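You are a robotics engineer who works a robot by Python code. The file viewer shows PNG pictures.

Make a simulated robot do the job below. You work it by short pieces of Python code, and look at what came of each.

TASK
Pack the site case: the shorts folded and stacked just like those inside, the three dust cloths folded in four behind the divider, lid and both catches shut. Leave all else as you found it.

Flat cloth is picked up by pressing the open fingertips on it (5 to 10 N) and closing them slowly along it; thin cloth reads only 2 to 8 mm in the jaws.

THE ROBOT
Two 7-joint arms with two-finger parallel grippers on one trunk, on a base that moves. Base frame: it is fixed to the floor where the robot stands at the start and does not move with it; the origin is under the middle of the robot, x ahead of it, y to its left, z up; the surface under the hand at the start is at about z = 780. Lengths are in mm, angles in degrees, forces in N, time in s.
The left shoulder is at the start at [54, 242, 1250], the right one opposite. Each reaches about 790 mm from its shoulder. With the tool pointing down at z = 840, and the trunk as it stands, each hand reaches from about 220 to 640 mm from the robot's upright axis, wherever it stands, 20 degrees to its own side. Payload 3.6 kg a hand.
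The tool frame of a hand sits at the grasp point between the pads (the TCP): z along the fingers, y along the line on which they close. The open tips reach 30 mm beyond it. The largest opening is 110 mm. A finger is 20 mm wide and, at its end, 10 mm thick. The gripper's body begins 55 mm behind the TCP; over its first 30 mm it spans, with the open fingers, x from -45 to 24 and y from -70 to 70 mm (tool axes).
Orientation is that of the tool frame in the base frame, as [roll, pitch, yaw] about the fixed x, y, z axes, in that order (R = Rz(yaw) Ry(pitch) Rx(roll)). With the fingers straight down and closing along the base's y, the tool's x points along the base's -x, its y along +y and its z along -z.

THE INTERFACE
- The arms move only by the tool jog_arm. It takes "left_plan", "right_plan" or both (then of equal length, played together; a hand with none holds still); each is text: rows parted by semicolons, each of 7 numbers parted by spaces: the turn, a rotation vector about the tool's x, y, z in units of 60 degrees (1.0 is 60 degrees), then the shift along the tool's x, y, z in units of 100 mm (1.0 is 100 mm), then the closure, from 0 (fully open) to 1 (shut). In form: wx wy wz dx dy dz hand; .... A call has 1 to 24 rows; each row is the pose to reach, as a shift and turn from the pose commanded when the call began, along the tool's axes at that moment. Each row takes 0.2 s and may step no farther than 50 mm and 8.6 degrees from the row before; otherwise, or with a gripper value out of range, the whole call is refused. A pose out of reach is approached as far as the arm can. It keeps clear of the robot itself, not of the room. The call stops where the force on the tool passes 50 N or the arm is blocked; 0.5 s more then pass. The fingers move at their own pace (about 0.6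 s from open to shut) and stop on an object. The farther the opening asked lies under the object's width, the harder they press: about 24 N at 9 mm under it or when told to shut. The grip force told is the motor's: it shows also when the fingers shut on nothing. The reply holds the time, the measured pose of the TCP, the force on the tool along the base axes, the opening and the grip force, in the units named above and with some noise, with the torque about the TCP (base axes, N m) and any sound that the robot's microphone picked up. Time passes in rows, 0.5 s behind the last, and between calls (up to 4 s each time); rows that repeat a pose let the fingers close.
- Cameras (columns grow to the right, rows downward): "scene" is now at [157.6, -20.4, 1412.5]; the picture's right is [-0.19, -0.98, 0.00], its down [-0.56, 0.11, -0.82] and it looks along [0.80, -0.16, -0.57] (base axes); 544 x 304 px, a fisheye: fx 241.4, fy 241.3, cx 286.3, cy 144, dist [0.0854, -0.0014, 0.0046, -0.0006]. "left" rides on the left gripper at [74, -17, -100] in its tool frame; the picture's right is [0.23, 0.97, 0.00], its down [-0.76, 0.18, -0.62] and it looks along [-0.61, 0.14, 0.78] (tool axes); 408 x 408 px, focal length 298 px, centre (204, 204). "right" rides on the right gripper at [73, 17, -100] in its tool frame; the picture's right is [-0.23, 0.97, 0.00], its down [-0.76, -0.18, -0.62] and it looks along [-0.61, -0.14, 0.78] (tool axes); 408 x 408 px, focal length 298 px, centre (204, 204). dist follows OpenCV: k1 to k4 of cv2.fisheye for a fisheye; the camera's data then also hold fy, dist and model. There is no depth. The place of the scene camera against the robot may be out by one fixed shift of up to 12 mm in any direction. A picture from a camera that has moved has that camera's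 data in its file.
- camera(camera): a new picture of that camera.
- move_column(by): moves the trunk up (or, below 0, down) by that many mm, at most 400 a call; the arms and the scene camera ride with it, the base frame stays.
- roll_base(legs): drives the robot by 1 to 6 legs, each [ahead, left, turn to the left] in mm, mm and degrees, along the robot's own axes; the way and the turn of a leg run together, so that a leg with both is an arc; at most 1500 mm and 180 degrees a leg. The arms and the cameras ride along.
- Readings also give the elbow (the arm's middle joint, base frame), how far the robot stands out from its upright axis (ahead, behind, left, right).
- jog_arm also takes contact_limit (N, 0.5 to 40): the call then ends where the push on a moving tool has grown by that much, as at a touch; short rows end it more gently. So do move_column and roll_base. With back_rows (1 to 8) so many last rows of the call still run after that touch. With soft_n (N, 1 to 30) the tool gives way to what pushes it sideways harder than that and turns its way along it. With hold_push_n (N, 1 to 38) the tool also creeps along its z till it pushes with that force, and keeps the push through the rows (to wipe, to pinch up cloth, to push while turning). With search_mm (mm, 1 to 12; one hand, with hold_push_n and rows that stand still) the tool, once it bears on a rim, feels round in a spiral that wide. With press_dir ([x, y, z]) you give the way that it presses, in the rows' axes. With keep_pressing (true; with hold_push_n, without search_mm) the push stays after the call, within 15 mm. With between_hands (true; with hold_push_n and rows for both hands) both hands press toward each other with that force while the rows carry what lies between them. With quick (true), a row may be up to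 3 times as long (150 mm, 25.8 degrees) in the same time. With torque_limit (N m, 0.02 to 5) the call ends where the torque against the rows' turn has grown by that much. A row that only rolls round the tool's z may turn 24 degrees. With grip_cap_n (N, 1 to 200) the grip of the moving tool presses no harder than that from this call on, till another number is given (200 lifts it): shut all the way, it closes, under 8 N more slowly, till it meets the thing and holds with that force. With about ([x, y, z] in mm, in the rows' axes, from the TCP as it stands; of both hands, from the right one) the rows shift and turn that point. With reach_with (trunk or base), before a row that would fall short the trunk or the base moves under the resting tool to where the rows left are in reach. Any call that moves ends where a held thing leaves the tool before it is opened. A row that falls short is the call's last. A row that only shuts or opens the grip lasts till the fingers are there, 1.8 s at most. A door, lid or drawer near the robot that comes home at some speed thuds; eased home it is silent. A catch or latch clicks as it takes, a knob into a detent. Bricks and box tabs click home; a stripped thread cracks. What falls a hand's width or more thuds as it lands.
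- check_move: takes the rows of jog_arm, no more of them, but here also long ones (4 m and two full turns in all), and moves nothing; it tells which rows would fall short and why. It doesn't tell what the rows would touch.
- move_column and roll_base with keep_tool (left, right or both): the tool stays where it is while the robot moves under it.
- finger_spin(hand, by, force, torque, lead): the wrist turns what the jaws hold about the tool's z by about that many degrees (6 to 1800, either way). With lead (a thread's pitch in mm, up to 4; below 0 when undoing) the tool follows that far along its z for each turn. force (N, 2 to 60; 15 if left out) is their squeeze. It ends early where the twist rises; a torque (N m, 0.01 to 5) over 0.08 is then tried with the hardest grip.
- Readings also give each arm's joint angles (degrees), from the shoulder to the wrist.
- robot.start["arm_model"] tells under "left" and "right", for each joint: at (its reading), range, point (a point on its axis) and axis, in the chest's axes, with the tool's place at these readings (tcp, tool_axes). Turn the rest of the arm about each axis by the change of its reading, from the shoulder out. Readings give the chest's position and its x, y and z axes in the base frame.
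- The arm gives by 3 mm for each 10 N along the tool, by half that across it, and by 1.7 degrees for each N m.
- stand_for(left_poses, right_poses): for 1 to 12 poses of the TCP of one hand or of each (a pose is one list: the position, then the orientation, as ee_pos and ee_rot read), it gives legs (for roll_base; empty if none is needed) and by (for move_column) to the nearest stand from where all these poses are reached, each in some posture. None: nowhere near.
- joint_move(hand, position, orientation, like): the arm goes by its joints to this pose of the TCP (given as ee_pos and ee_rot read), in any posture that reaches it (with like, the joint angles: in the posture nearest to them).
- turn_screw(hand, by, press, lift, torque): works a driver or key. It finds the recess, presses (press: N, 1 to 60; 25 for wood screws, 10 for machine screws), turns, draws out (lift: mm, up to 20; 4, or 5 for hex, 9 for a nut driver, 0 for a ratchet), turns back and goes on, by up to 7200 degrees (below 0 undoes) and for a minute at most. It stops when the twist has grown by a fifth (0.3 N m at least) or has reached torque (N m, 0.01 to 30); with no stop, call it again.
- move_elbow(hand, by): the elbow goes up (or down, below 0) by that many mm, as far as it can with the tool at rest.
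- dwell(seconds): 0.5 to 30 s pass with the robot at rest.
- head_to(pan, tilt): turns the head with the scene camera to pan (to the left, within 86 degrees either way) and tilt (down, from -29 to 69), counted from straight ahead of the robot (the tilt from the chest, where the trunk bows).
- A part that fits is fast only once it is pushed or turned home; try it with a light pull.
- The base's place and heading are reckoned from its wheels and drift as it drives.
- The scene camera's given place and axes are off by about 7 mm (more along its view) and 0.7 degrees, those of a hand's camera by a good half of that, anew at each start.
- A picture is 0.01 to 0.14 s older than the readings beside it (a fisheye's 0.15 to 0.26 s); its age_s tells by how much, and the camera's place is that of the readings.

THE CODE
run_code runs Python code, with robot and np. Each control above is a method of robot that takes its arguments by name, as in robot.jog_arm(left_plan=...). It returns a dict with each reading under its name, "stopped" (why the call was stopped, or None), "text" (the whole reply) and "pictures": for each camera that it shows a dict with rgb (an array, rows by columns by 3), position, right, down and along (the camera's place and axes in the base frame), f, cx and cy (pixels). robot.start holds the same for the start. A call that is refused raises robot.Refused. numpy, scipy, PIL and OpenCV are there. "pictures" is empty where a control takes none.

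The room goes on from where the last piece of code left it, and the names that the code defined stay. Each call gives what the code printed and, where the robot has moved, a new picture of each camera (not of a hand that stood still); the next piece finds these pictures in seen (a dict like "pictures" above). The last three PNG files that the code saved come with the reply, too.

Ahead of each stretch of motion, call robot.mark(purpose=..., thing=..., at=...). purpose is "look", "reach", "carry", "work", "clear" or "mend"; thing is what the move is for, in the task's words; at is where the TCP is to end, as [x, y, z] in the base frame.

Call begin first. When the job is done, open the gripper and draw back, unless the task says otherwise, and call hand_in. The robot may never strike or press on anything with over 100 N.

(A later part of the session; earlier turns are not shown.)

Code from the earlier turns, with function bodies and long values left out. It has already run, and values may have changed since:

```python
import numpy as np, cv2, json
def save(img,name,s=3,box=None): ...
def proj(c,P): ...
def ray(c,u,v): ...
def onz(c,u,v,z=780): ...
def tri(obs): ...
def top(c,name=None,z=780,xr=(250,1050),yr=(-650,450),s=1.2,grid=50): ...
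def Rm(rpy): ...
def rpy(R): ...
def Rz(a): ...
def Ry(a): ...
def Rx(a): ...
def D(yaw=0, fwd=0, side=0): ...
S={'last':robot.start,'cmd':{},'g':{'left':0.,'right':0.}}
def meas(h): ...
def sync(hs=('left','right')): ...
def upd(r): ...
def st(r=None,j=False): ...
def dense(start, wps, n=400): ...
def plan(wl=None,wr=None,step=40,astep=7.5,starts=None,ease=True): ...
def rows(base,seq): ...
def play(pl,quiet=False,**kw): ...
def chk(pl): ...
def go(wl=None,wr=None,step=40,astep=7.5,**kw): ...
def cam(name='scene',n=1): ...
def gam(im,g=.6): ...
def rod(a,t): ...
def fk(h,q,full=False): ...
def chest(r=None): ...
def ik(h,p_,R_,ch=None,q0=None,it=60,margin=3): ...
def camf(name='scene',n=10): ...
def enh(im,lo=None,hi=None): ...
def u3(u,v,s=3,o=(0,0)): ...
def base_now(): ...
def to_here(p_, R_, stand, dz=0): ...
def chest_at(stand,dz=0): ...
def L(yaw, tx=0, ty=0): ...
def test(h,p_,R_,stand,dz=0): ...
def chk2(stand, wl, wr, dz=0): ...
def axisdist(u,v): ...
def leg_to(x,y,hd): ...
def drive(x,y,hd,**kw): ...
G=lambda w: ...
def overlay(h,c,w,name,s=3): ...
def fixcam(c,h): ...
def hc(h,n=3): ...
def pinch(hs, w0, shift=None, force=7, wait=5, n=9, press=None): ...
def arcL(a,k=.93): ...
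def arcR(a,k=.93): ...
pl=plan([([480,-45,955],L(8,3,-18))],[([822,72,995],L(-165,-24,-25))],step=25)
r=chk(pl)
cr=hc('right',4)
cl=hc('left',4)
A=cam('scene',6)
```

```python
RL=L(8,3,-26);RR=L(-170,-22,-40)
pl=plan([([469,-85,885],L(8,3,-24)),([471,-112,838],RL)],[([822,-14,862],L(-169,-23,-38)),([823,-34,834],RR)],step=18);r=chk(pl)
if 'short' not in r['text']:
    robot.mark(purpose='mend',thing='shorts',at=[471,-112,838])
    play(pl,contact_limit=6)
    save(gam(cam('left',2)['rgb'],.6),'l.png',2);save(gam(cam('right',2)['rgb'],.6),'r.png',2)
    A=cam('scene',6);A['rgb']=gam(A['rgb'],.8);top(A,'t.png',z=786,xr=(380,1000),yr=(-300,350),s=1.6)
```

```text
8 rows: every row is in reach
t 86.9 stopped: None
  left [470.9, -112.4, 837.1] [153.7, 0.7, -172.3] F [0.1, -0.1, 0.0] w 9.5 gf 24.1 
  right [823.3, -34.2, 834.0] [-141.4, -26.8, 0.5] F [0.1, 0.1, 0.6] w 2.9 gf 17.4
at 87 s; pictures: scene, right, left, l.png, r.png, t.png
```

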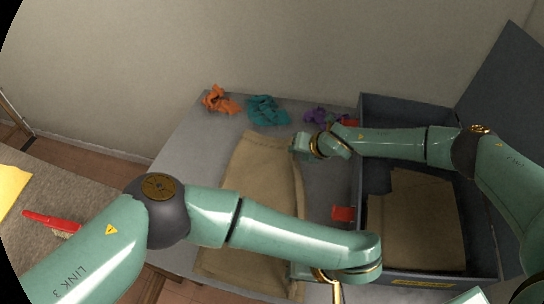

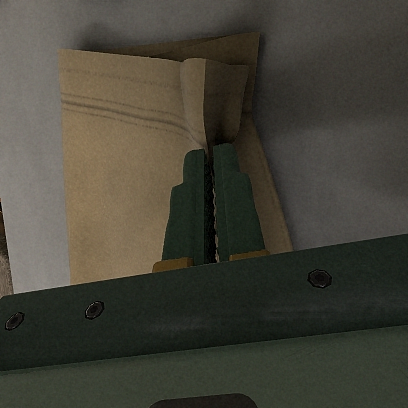

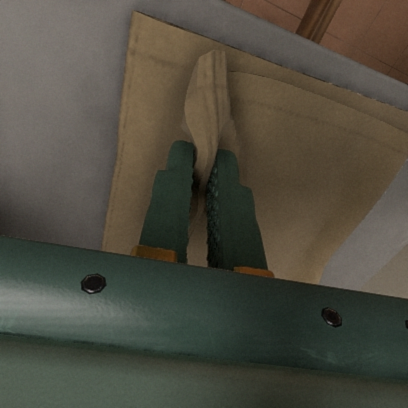

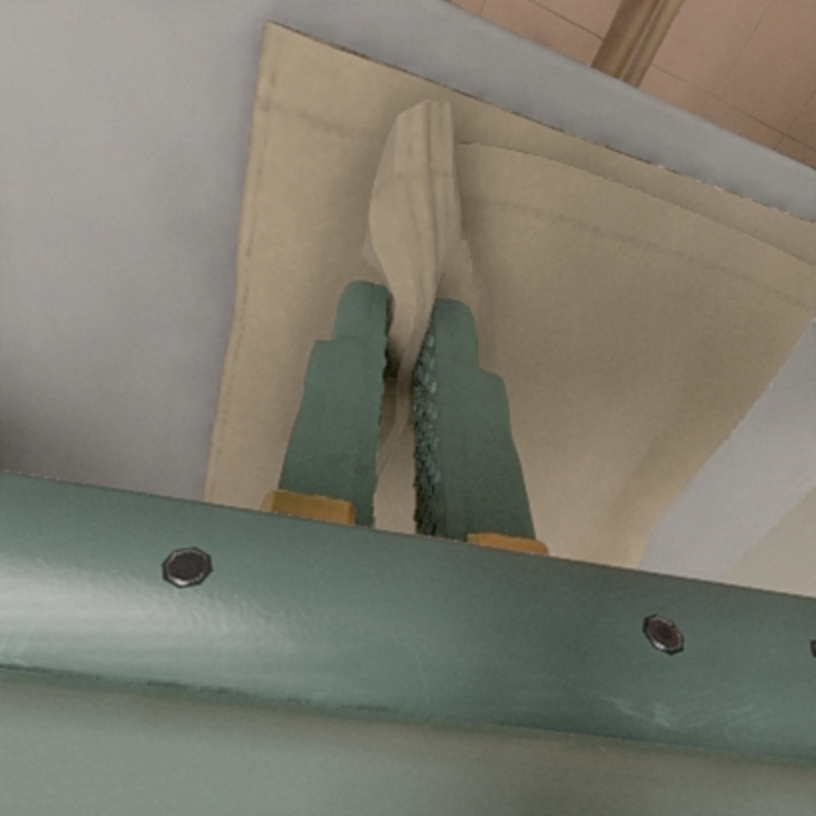

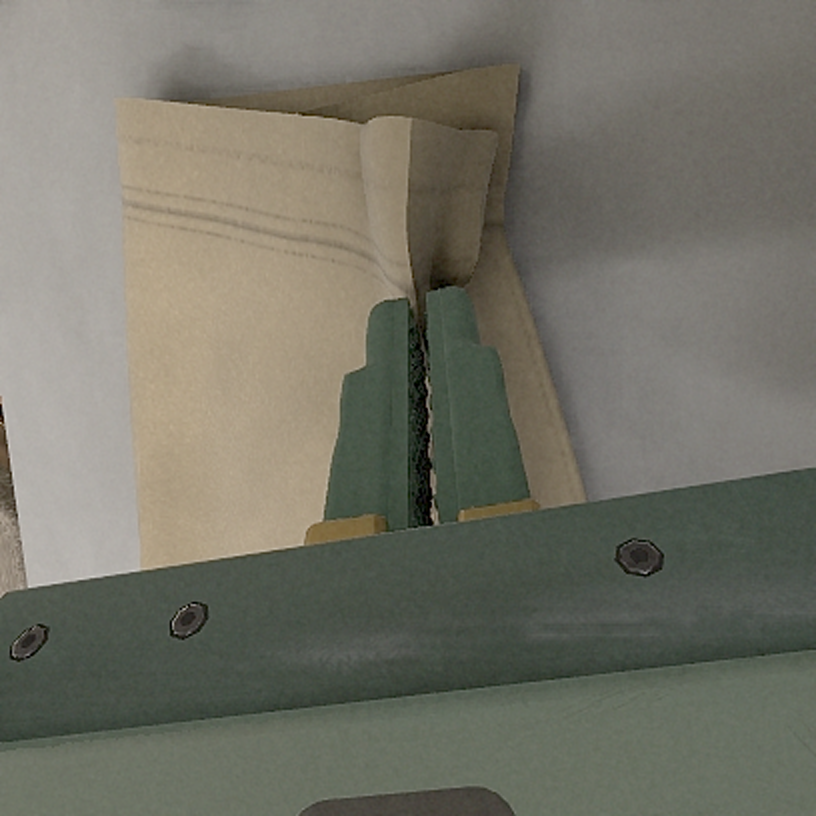

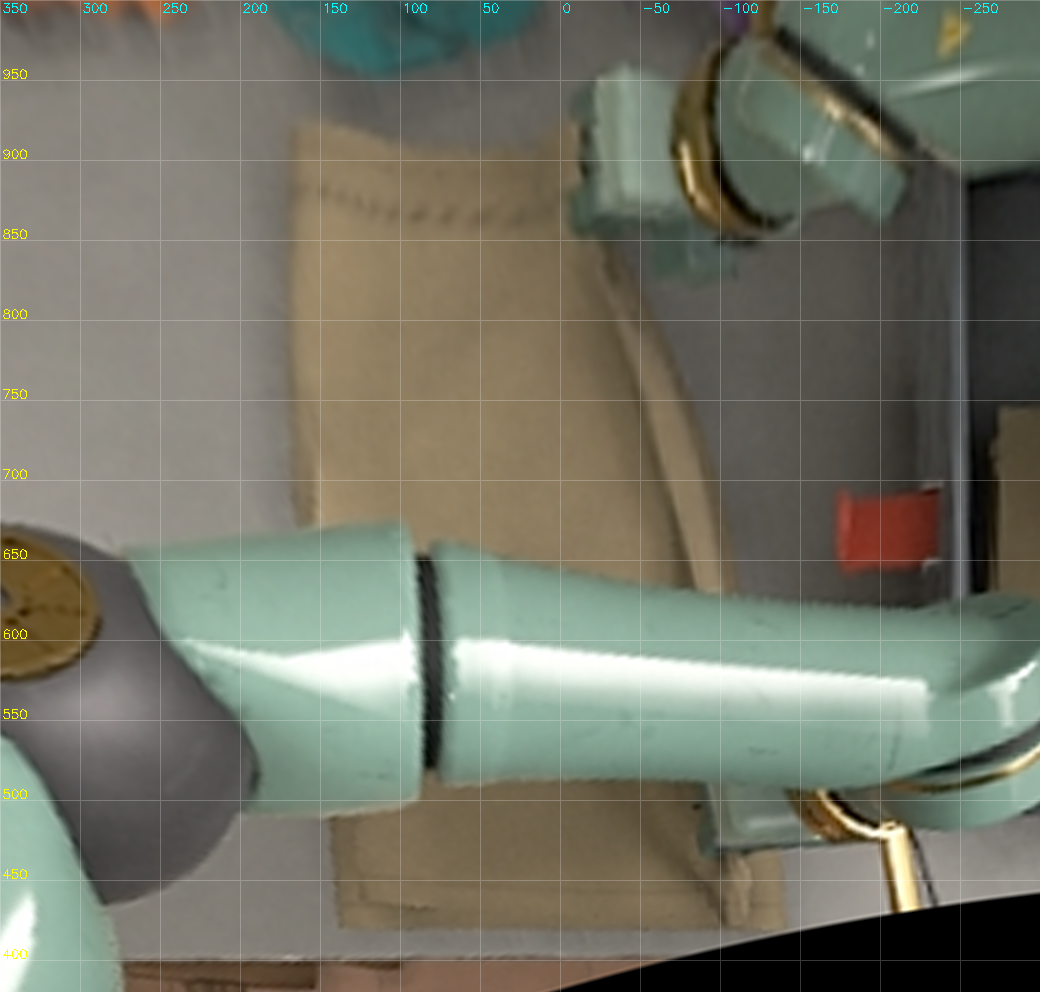

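```python
robot.mark(purpose='clear',thing='shorts',at=[480,-100,930])
go([([471,-115,833],L(8,3,-22),G(26)),([471,-136,826],L(8,1,-4),G(26)),([474,-136,850],L(8,0,-2),G(30)),([490,-70,930],L(20,0,4),G(50))],
   [([823,-40,833],L(-170,-22,-35),G(24)),([823,-57,826],L(-170,-20,-16),G(24)),([822,-62,850],L(-170,-20,-14),G(30)),([790,-60,930],L(-160,-14,-8),G(50))],step=[3,7,14,35],astep=[6,][0])
cl=hc('left',4);cl['rgb']=gam(cl['rgb'],.6);top(cl,'t1.png',z=790,xr=(390,750),yr=(-180,200),s=2.5,grid=20)
cr=hc('right',4);cr['rgb']=gam(cr['rgb'],.6);top(cr,'t2.png',z=790,xr=(600,960),yr=(-140,220),s=2.6,grid=20)
A=cam('scene',6);A['rgb']=gam(A['rgb'],.8);top(A,'t.png',z=788,xr=(380,1000),yr=(-300,350),s=1.6)
```

```text
t 89.6 stopped: None
  left [489.5, -71.1, 929.6] [-176.4, -1.3, -160.1] F [-0.2, 0.0, -0.7] w 50.5 gf 0.0 
  right [790.0, -60.7, 929.1] [-177.3, -16.0, 19.7] F [0.0, -0.2, 0.4] w 50.2 gf 0.0
at 90 s; pictures: scene, right, left, t1.png, t2.png, t.png
```

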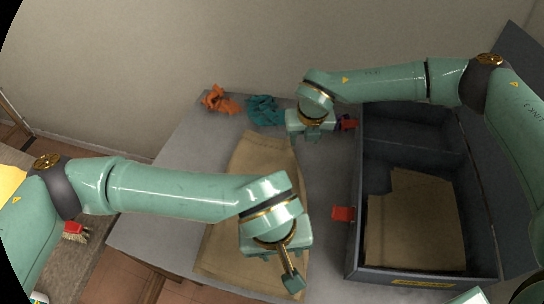

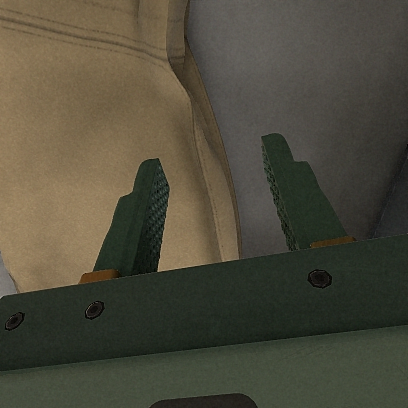

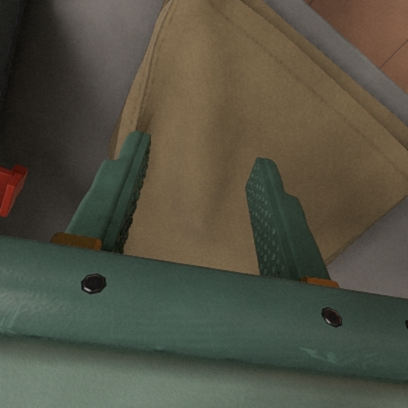

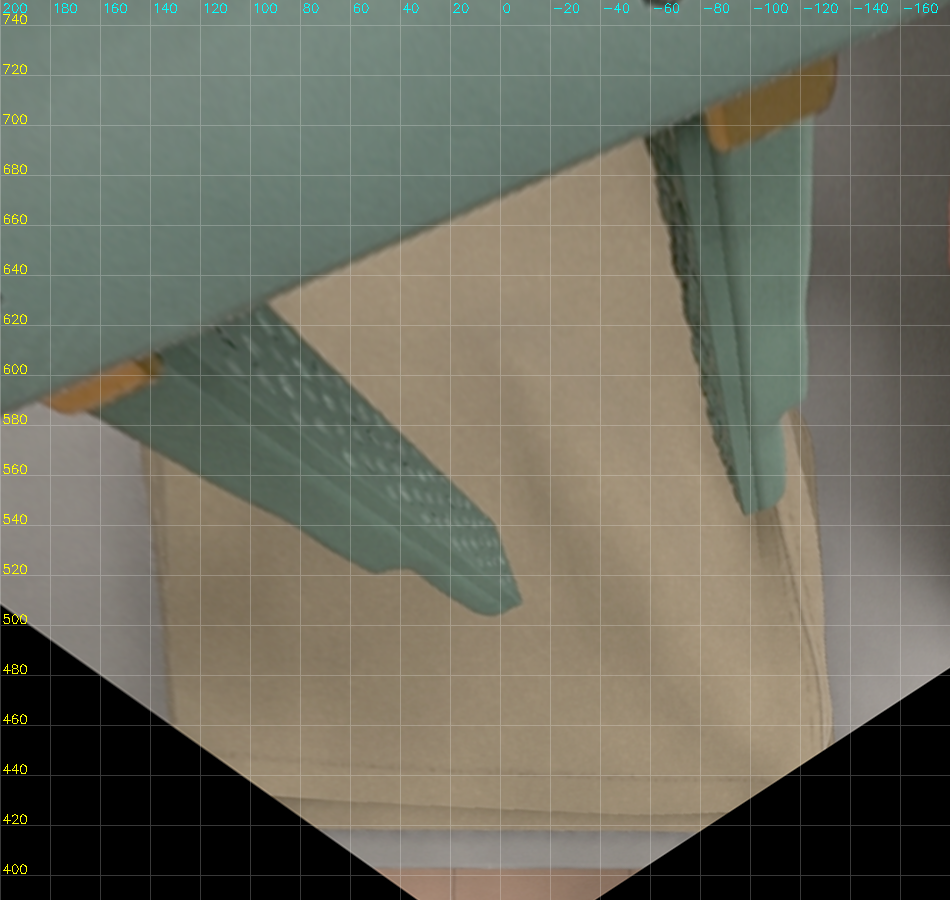

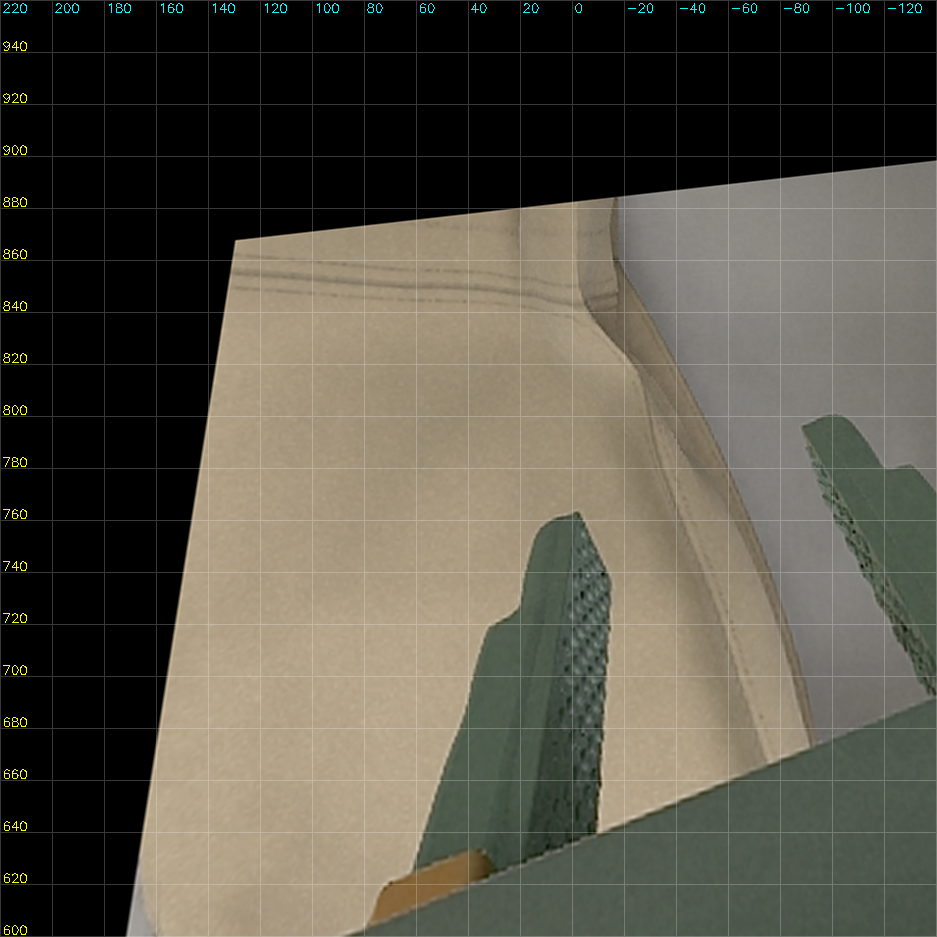

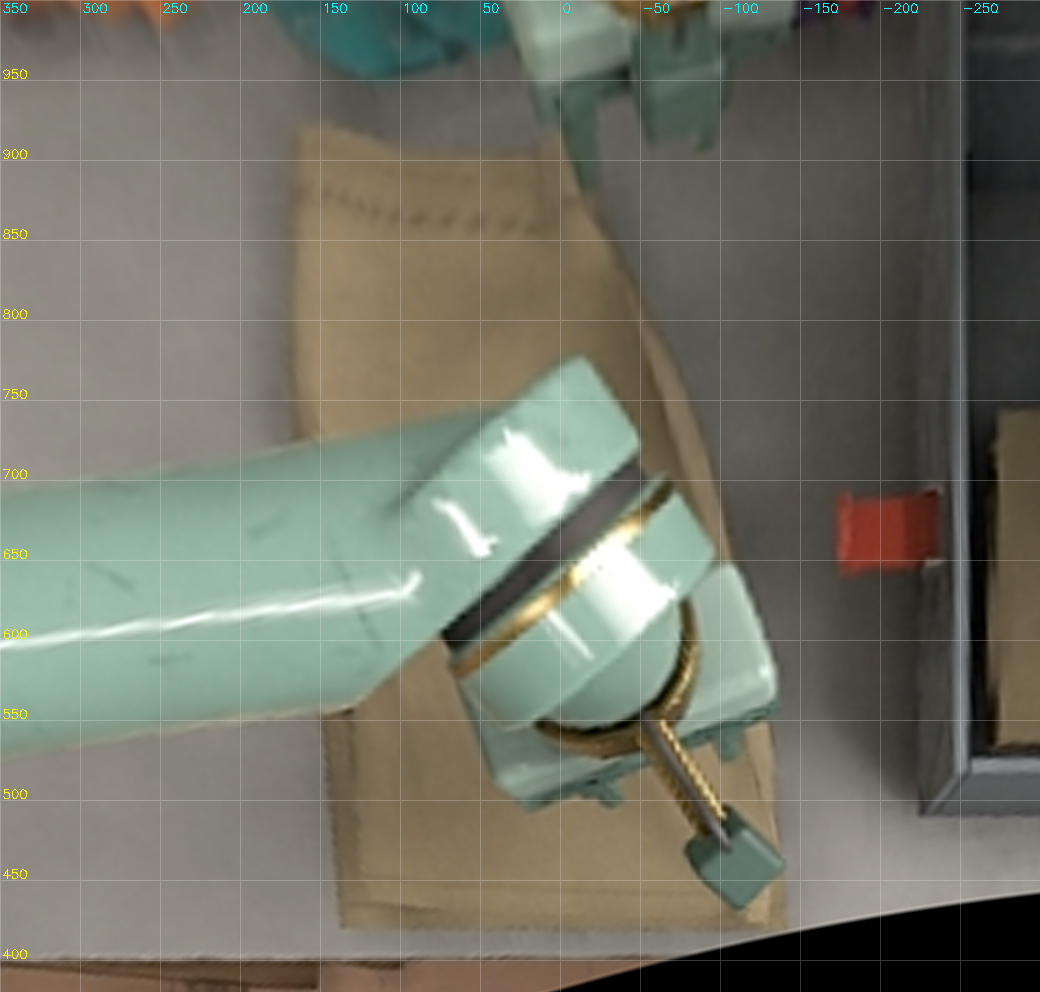

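```python
l0=np.array([650,105,819.]);r0=np.array([520,-68,820.])
pl=plan([([580,70,920],L(42),G(80)),([645,103,860],L(58),G(100)),(l0,L(60),G(100))],
        [([660,-110,925],L(-190,-6,-4),G(80)),([530,-72,865],L(-222),G(100)),(r0,L(-225),G(100))],step=[40,38,18],astep=8);r=chk(pl)
cc=np.array([630,30,0.])
def rotpose(p_,yaw,f): return (Rz(90*f)@(p_-cc)+cc+np.array([0,80*min(1,f*1.2),0]),L(yaw+90*f),G(100))
fs=np.linspace(0,1,7)[1:]
r2=chk(plan([([580,70,920],L(42)),(l0,L(60))]+[rotpose(l0,60,f) for f in fs],[([660,-110,925],L(-190,-6,-4)),(r0,L(-225))]+[rotpose(r0,-225,f) for f in fs]))
print(rotpose(l0,60,1)[0],rotpose(r0,-225,1)[0])
if 'short' not in r['text']+r2['text']:
    robot.mark(purpose='reach',thing='shorts',at=[650,105,815])
    play(pl)
```

```text
12 rows: every row is in reach
23 rows: every row is in reach
[555. 130. 819.] [ 7.28000000e+02 -2.84217094e-14  8.20000000e+02]
t 92.4 stopped: None
  left [649.9, 104.1, 820.0] [179.9, 0.2, -120.3] F [-0.1, 0.1, -0.1] w 100.6 gf 0.1 
  right [519.8, -68.4, 819.5] [179.7, 0.0, -45.1] F [0.2, 0.5, 0.8] w 100.1 gf 0.0
at 92 s; pictures: scene, right, left
```

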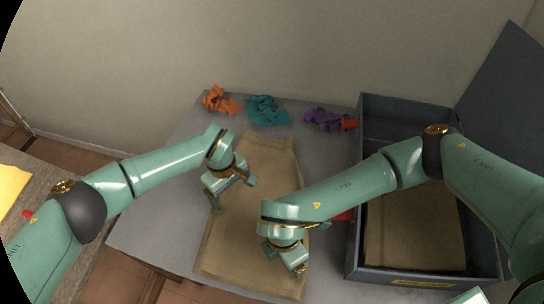

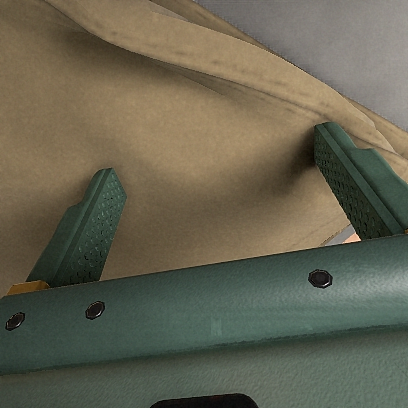

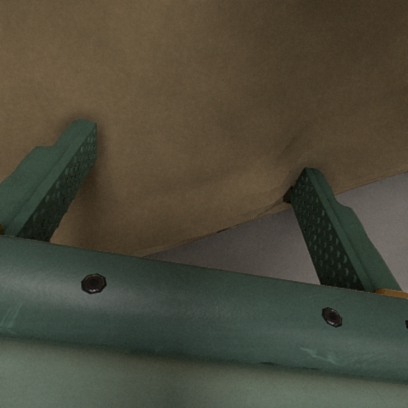

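```python
robot.mark(purpose='work',thing='shorts',at=[555,130,813])
fs=np.linspace(0,1,19)[1:]; fs=0.5*fs+0.5*(1-np.cos(np.pi*fs))/2
pl={'left':[(l0-[0,0,3],L(60),G(100))]*6+[rotpose(l0-[0,0,3],60,f) for f in fs],'right':[(r0-[0,0,3],L(-225),G(100))]*6+[rotpose(r0-[0,0,3],-225,f) for f in fs]}
play(pl,hold_push_n=4)
A=cam('scene',6);A['rgb']=gam(A['rgb'],.8);top(A,'t.png',z=788,xr=(380,1000),yr=(-300,450),s=1.5)
```

```text
t 97.7 stopped: None
  left [554.9, 130.0, 812.9] [-179.8, 0.1, -30.4] F [-0.1, 1.5, 3.3] w 99.4 gf 0.1 
  right [727.8, -0.2, 816.3] [-179.7, 0.1, 45.2] F [-1.0, -1.3, 3.8] w 100.0 gf 0.0
at 98 s; pictures: scene, right, left, t.png
```

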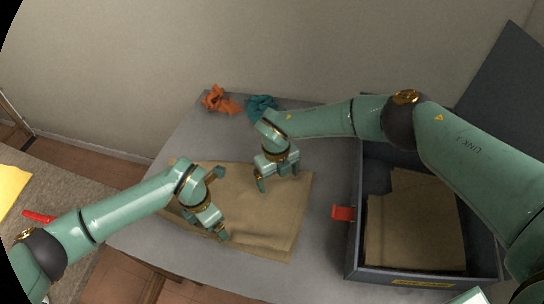

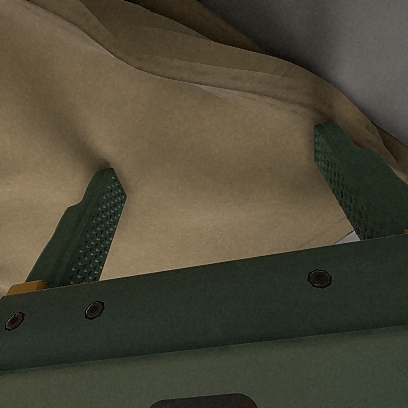

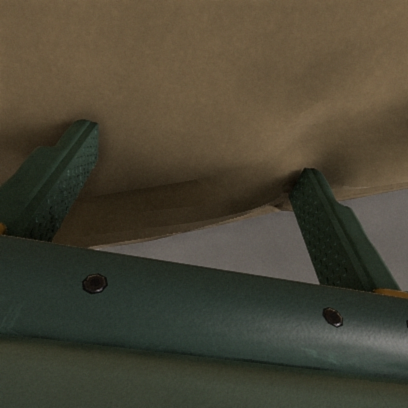

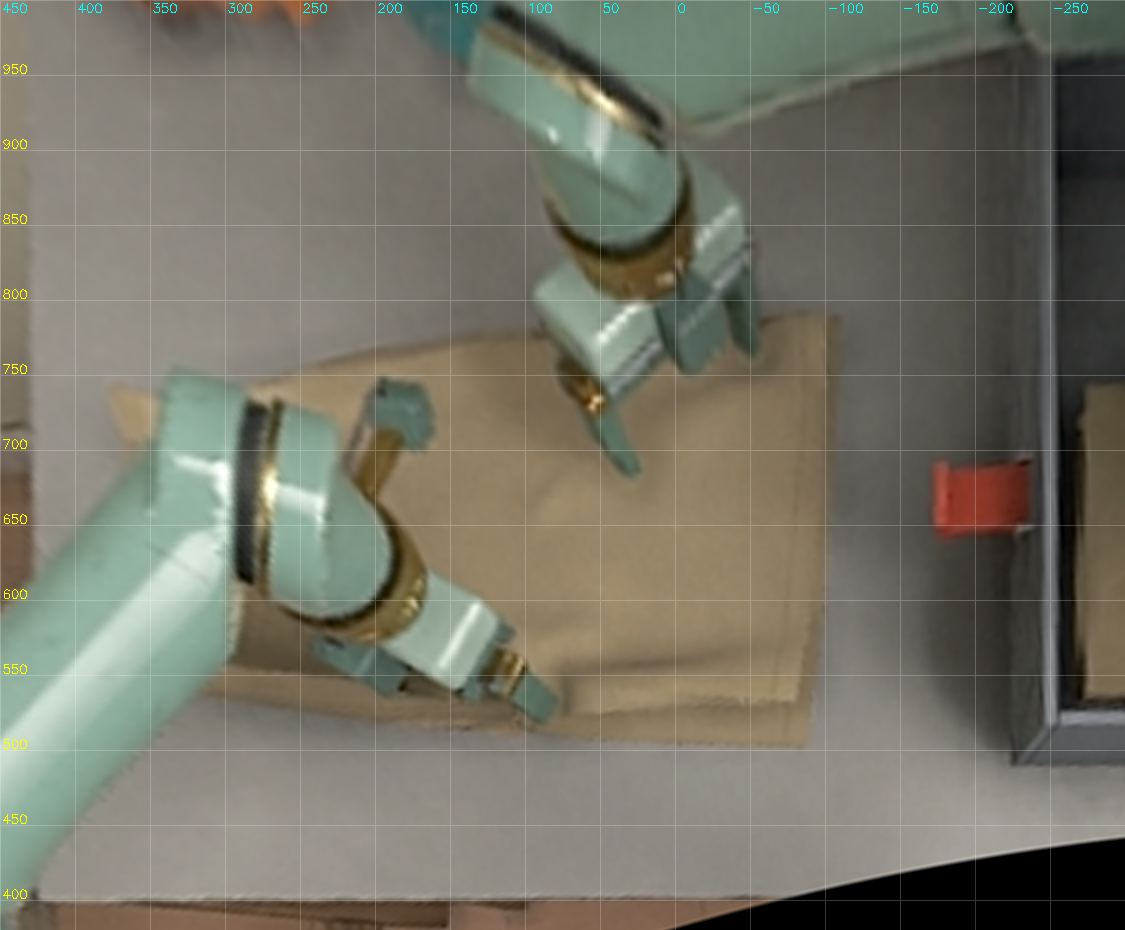

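```python
stand=[222,125,-30]
hl=to_here([748,150,960],L(175),stand);hr=to_here([545,60,960],L(-180),stand)
print(hl[0],hr[0])
pl=plan([([555,135,860],L(150),G(95)),((hl[0]+[20,-40,-20]),L(195),G(85)),(*hl,G(80))],
        [([726,0,860],L(-135),G(95)),([590,-20,935],L(-128),G(85)),(*hr,G(80))],step=[30,40,40],astep=8);r=chk(pl)
if 'short' not in r['text']:
    robot.mark(purpose='reach',thing='shorts',at=[748,105,812])
    play(pl,quiet=True)
    A=cam('scene',6);A['rgb']=gam(A['rgb'],.8);top(A,'t0.png',z=788,xr=(380,1000),yr=(-300,450),s=1.5)
    drive(*stand);st(j=True)
    A=cam('scene',6);A['rgb']=gam(A['rgb'],.8);top(A,'t.png',z=788,xr=(380,1000),yr=(-300,450),s=1.5)
```

```text
[471.63809206 298.91951228 960.        ] [439.62159297  79.18343471 960.        ]
13 rows: every row is in reach
base [226.0, 120.5, -29.0] [254.1, 104.4, 1252.8]
t 104.0 stopped: None
  left [749.5, 160.1, 958.7] [-179.9, -0.2, -3.5] F [-0.1, 0.1, -0.3] w 80.4 gf 0.0 
  right [551.0, 66.9, 957.6] [179.5, 0.0, 1.1] F [-0.7, 0.3, 0.4] w 79.0 gf 0.2 
t 104.0 stopped: None
  left [749.5, 160.1, 958.7] [-179.9, -0.2, -3.5] F [-0.1, 0.1, -0.3] w 80.4 gf 0.0 ([63.6, 55.6, -68.0, 107.4, -143.8, 110.1, 38.0], [657.0, 435.0, 1156.0])
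  right [551.0, 66.9, 957.6] [179.5, 0.0, 1.1] F [-0.7, 0.3, 0.4] w 79.0 gf 0.2 ([92.3, -9.4, -106.3, 94.8, -121.0, 89.4, 49.1], [458.0, -194.0, 1226.0])
at 104 s; pictures: scene, right, left, t0.png, t.png
```

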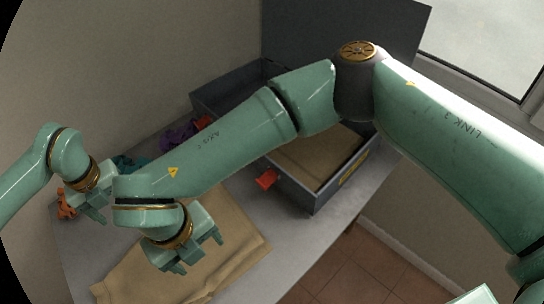

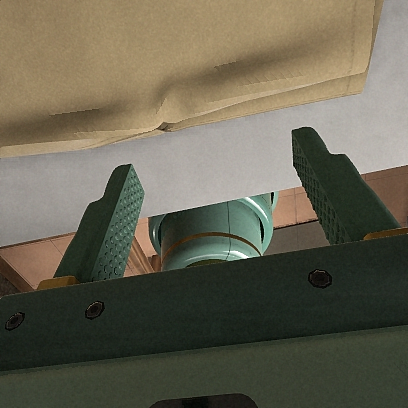

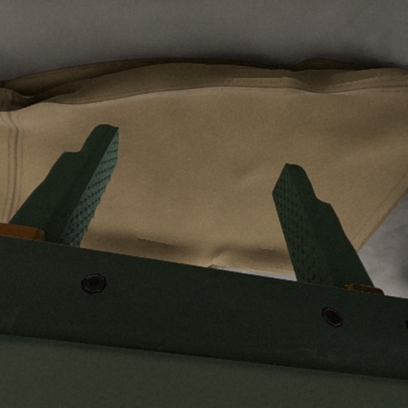

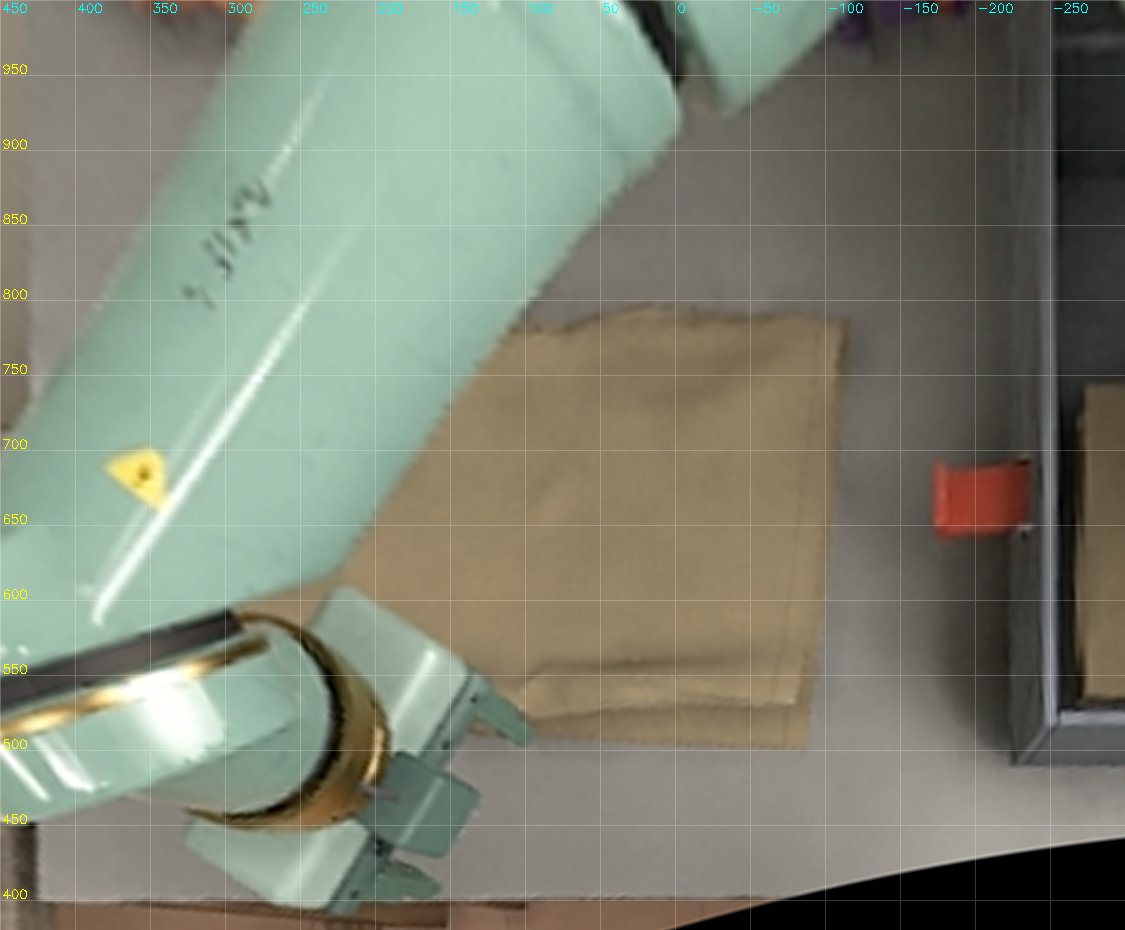

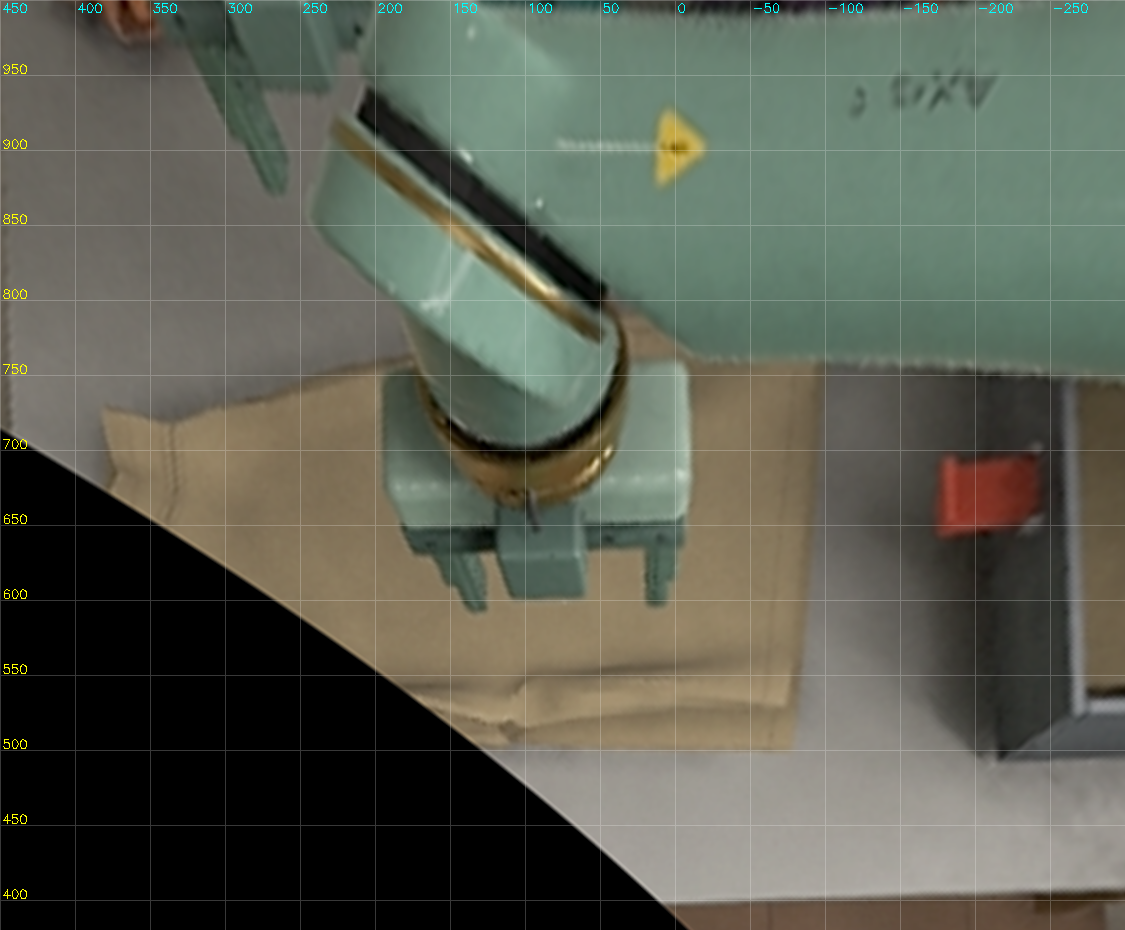

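```python
cl=hc('left',6);cl['rgb']=enh(cl['rgb'],0,130);top(cl,'t1.png',z=792,xr=(460,860),yr=(-140,420),s=2.3,grid=20)
cr=hc('right',4);cr['rgb']=enh(cr['rgb'],20,190);top(cr,'t2.png',z=792,xr=(380,700),yr=(-140,320),s=2.8,grid=20)
```

```text
at 104 s; pictures: t1.png, t2.png
```

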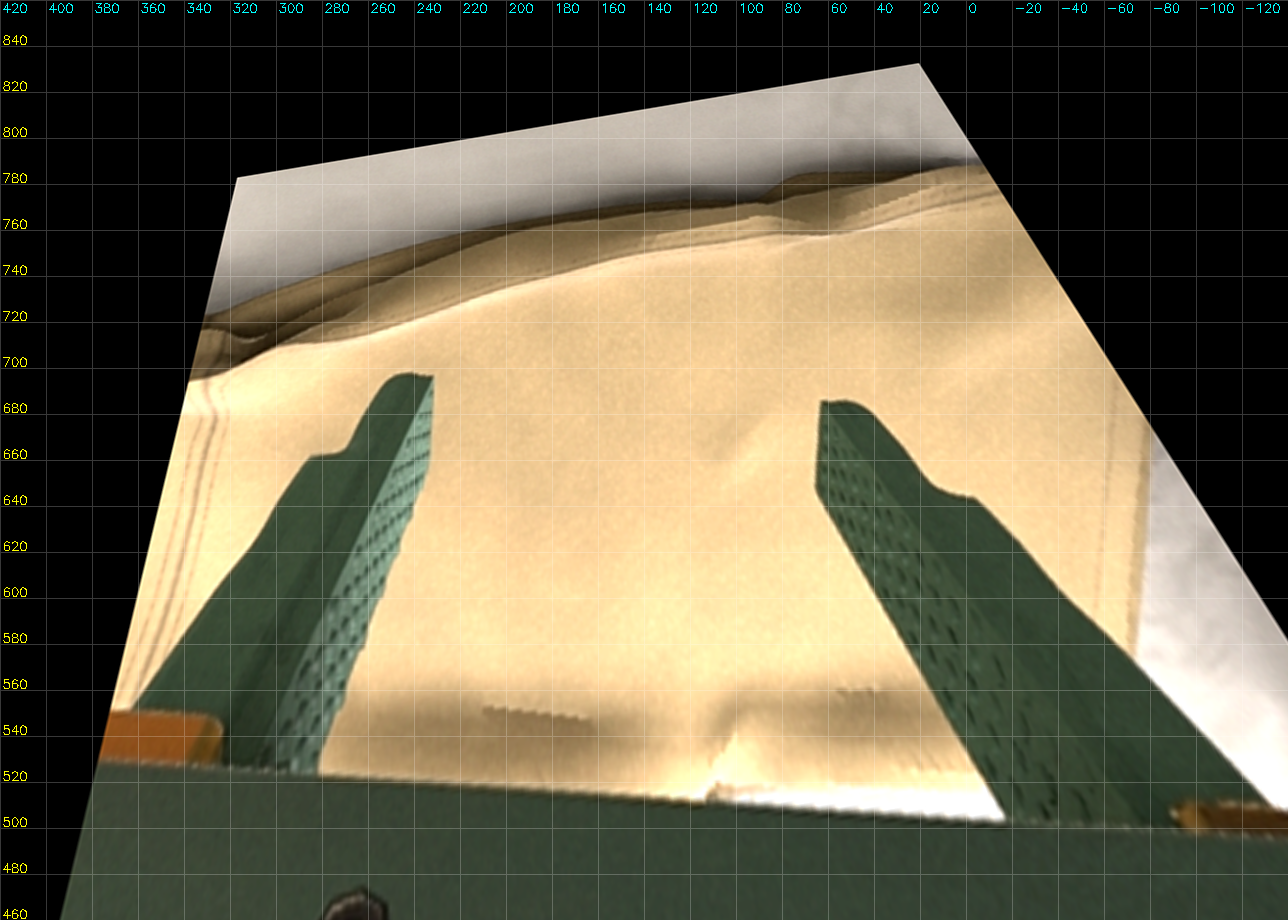

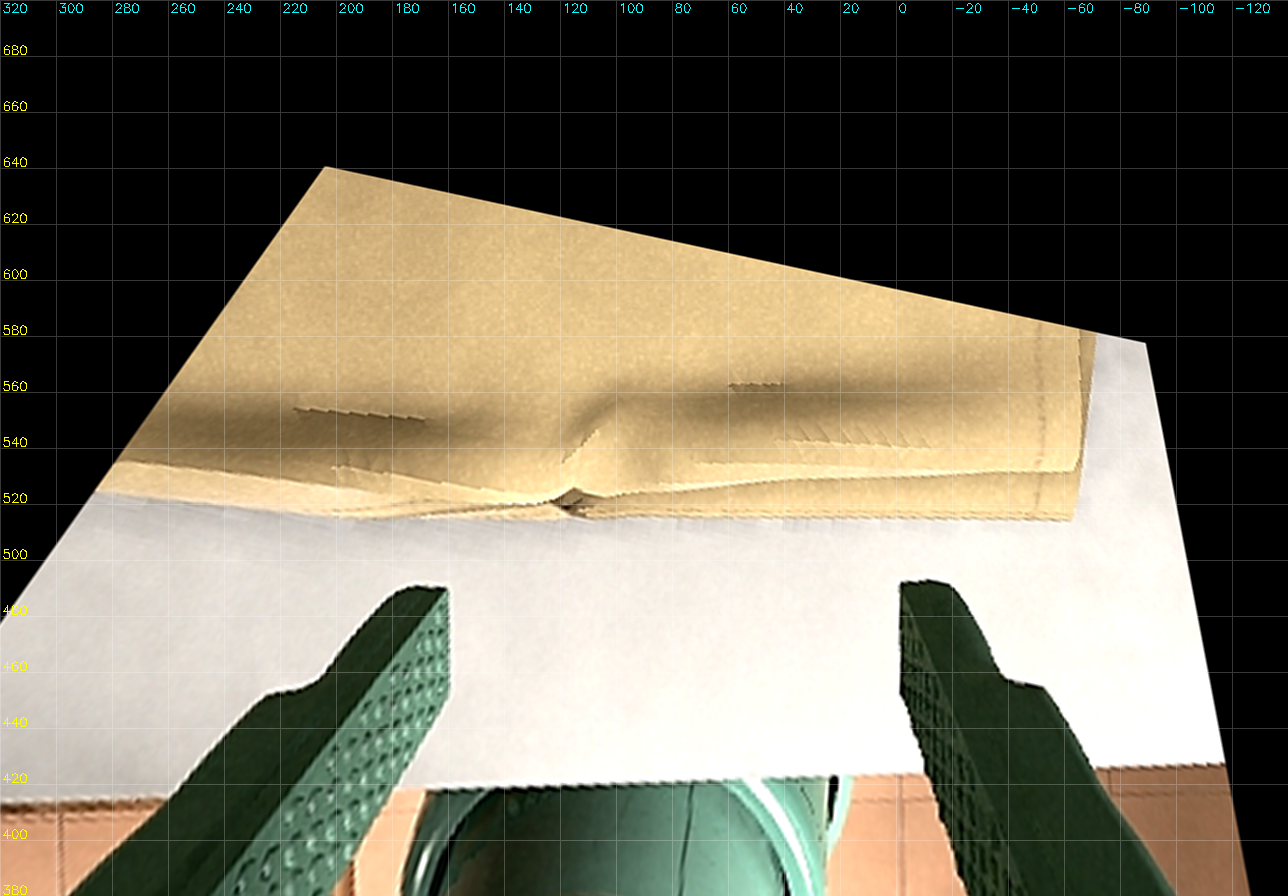

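```python
RL=L(174);RR=L(-186)
pl=plan([([744,112,880],RL,G(86)),([743,104,822],RL,G(86))],[([549,120,880],RR,G(86)),([548,127,823],RR,G(86))],step=[35,22]);r=chk(pl)
if 'short' not in r['text']:
    robot.mark(purpose='reach',thing='shorts',at=[548,127,813])
    play(pl,quiet=True)
    if not S['bad']:
        pinch(['left','right'],86,force=9,wait=5,n=15)
        save(gam(cam('left',2)['rgb'],.5),'l.png',2);save(gam(cam('right',2)['rgb'],.6),'r.png',2)
```

```text
7 rows: every row is in reach
t 115.2 stopped: None
  left [742.6, 103.8, 812.4] [-180.0, 0.1, -6.0] F [-1.7, 1.4, 9.3] w 8.6 gf 9.9 
  right [547.6, 127.6, 817.1] [179.9, -0.4, -6.1] F [-0.3, -1.1, 8.8] w 12.4 gf 22.5
at 115 s; pictures: scene, right, left, l.png, r.png
```

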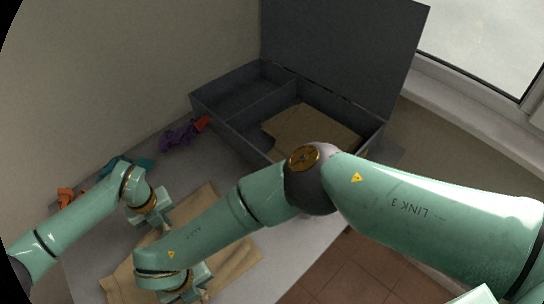

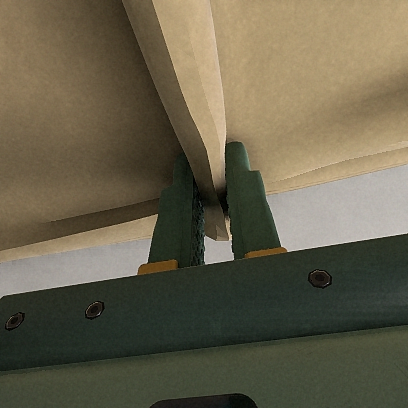

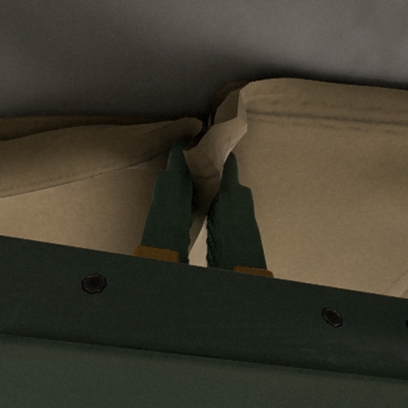

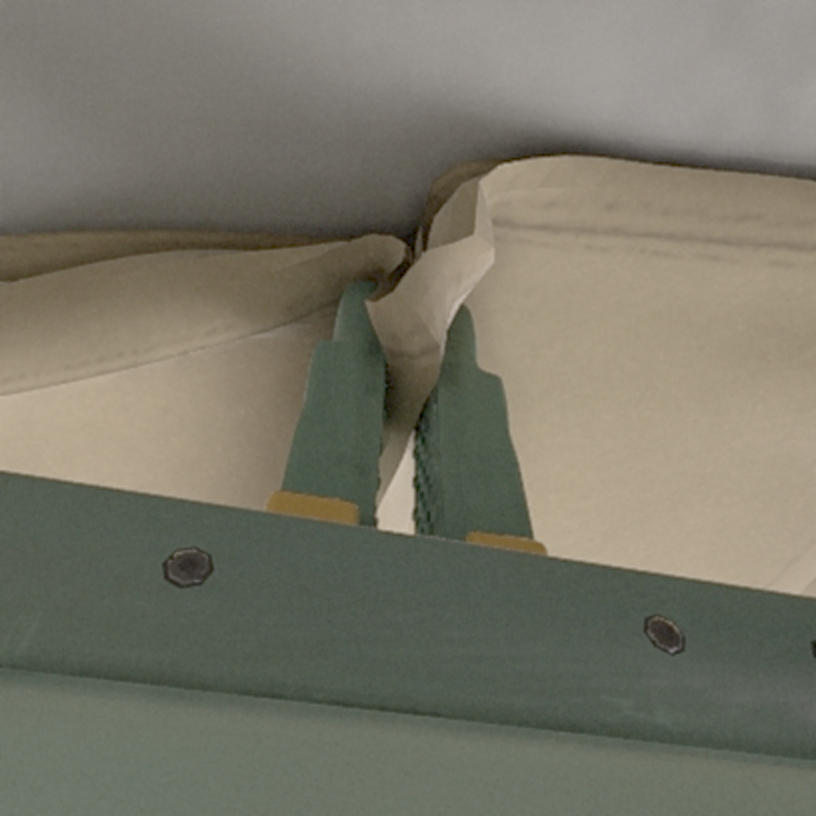

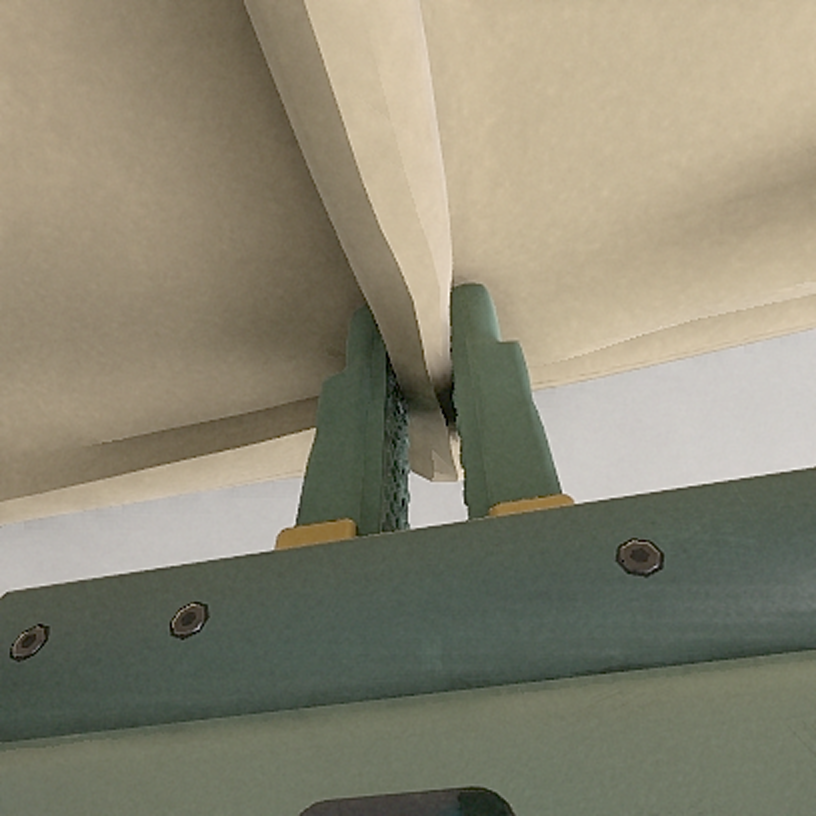

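```python
robot.mark(purpose='carry',thing='shorts',at=[548,127,925])
go([([744,104,925],RL)],[([548,127,928],RR)],step=22)
save(gam(cam('left',4)['rgb'],.5),'l.png',2.5);save(gam(cam('right',2)['rgb'],.6),'r.png',2.5)
```

```text
t 117.1 stopped: None
  left [744.5, 104.1, 921.7] [-179.9, 0.0, -6.0] F [-0.6, 0.1, -1.3] w 8.2 gf 8.6 
  right [548.9, 125.9, 924.2] [-179.8, 0.7, -6.0] F [0.3, 0.6, -0.5] w 7.9 gf 12.3
at 117 s; pictures: scene, right, left, l.png, r.png
```

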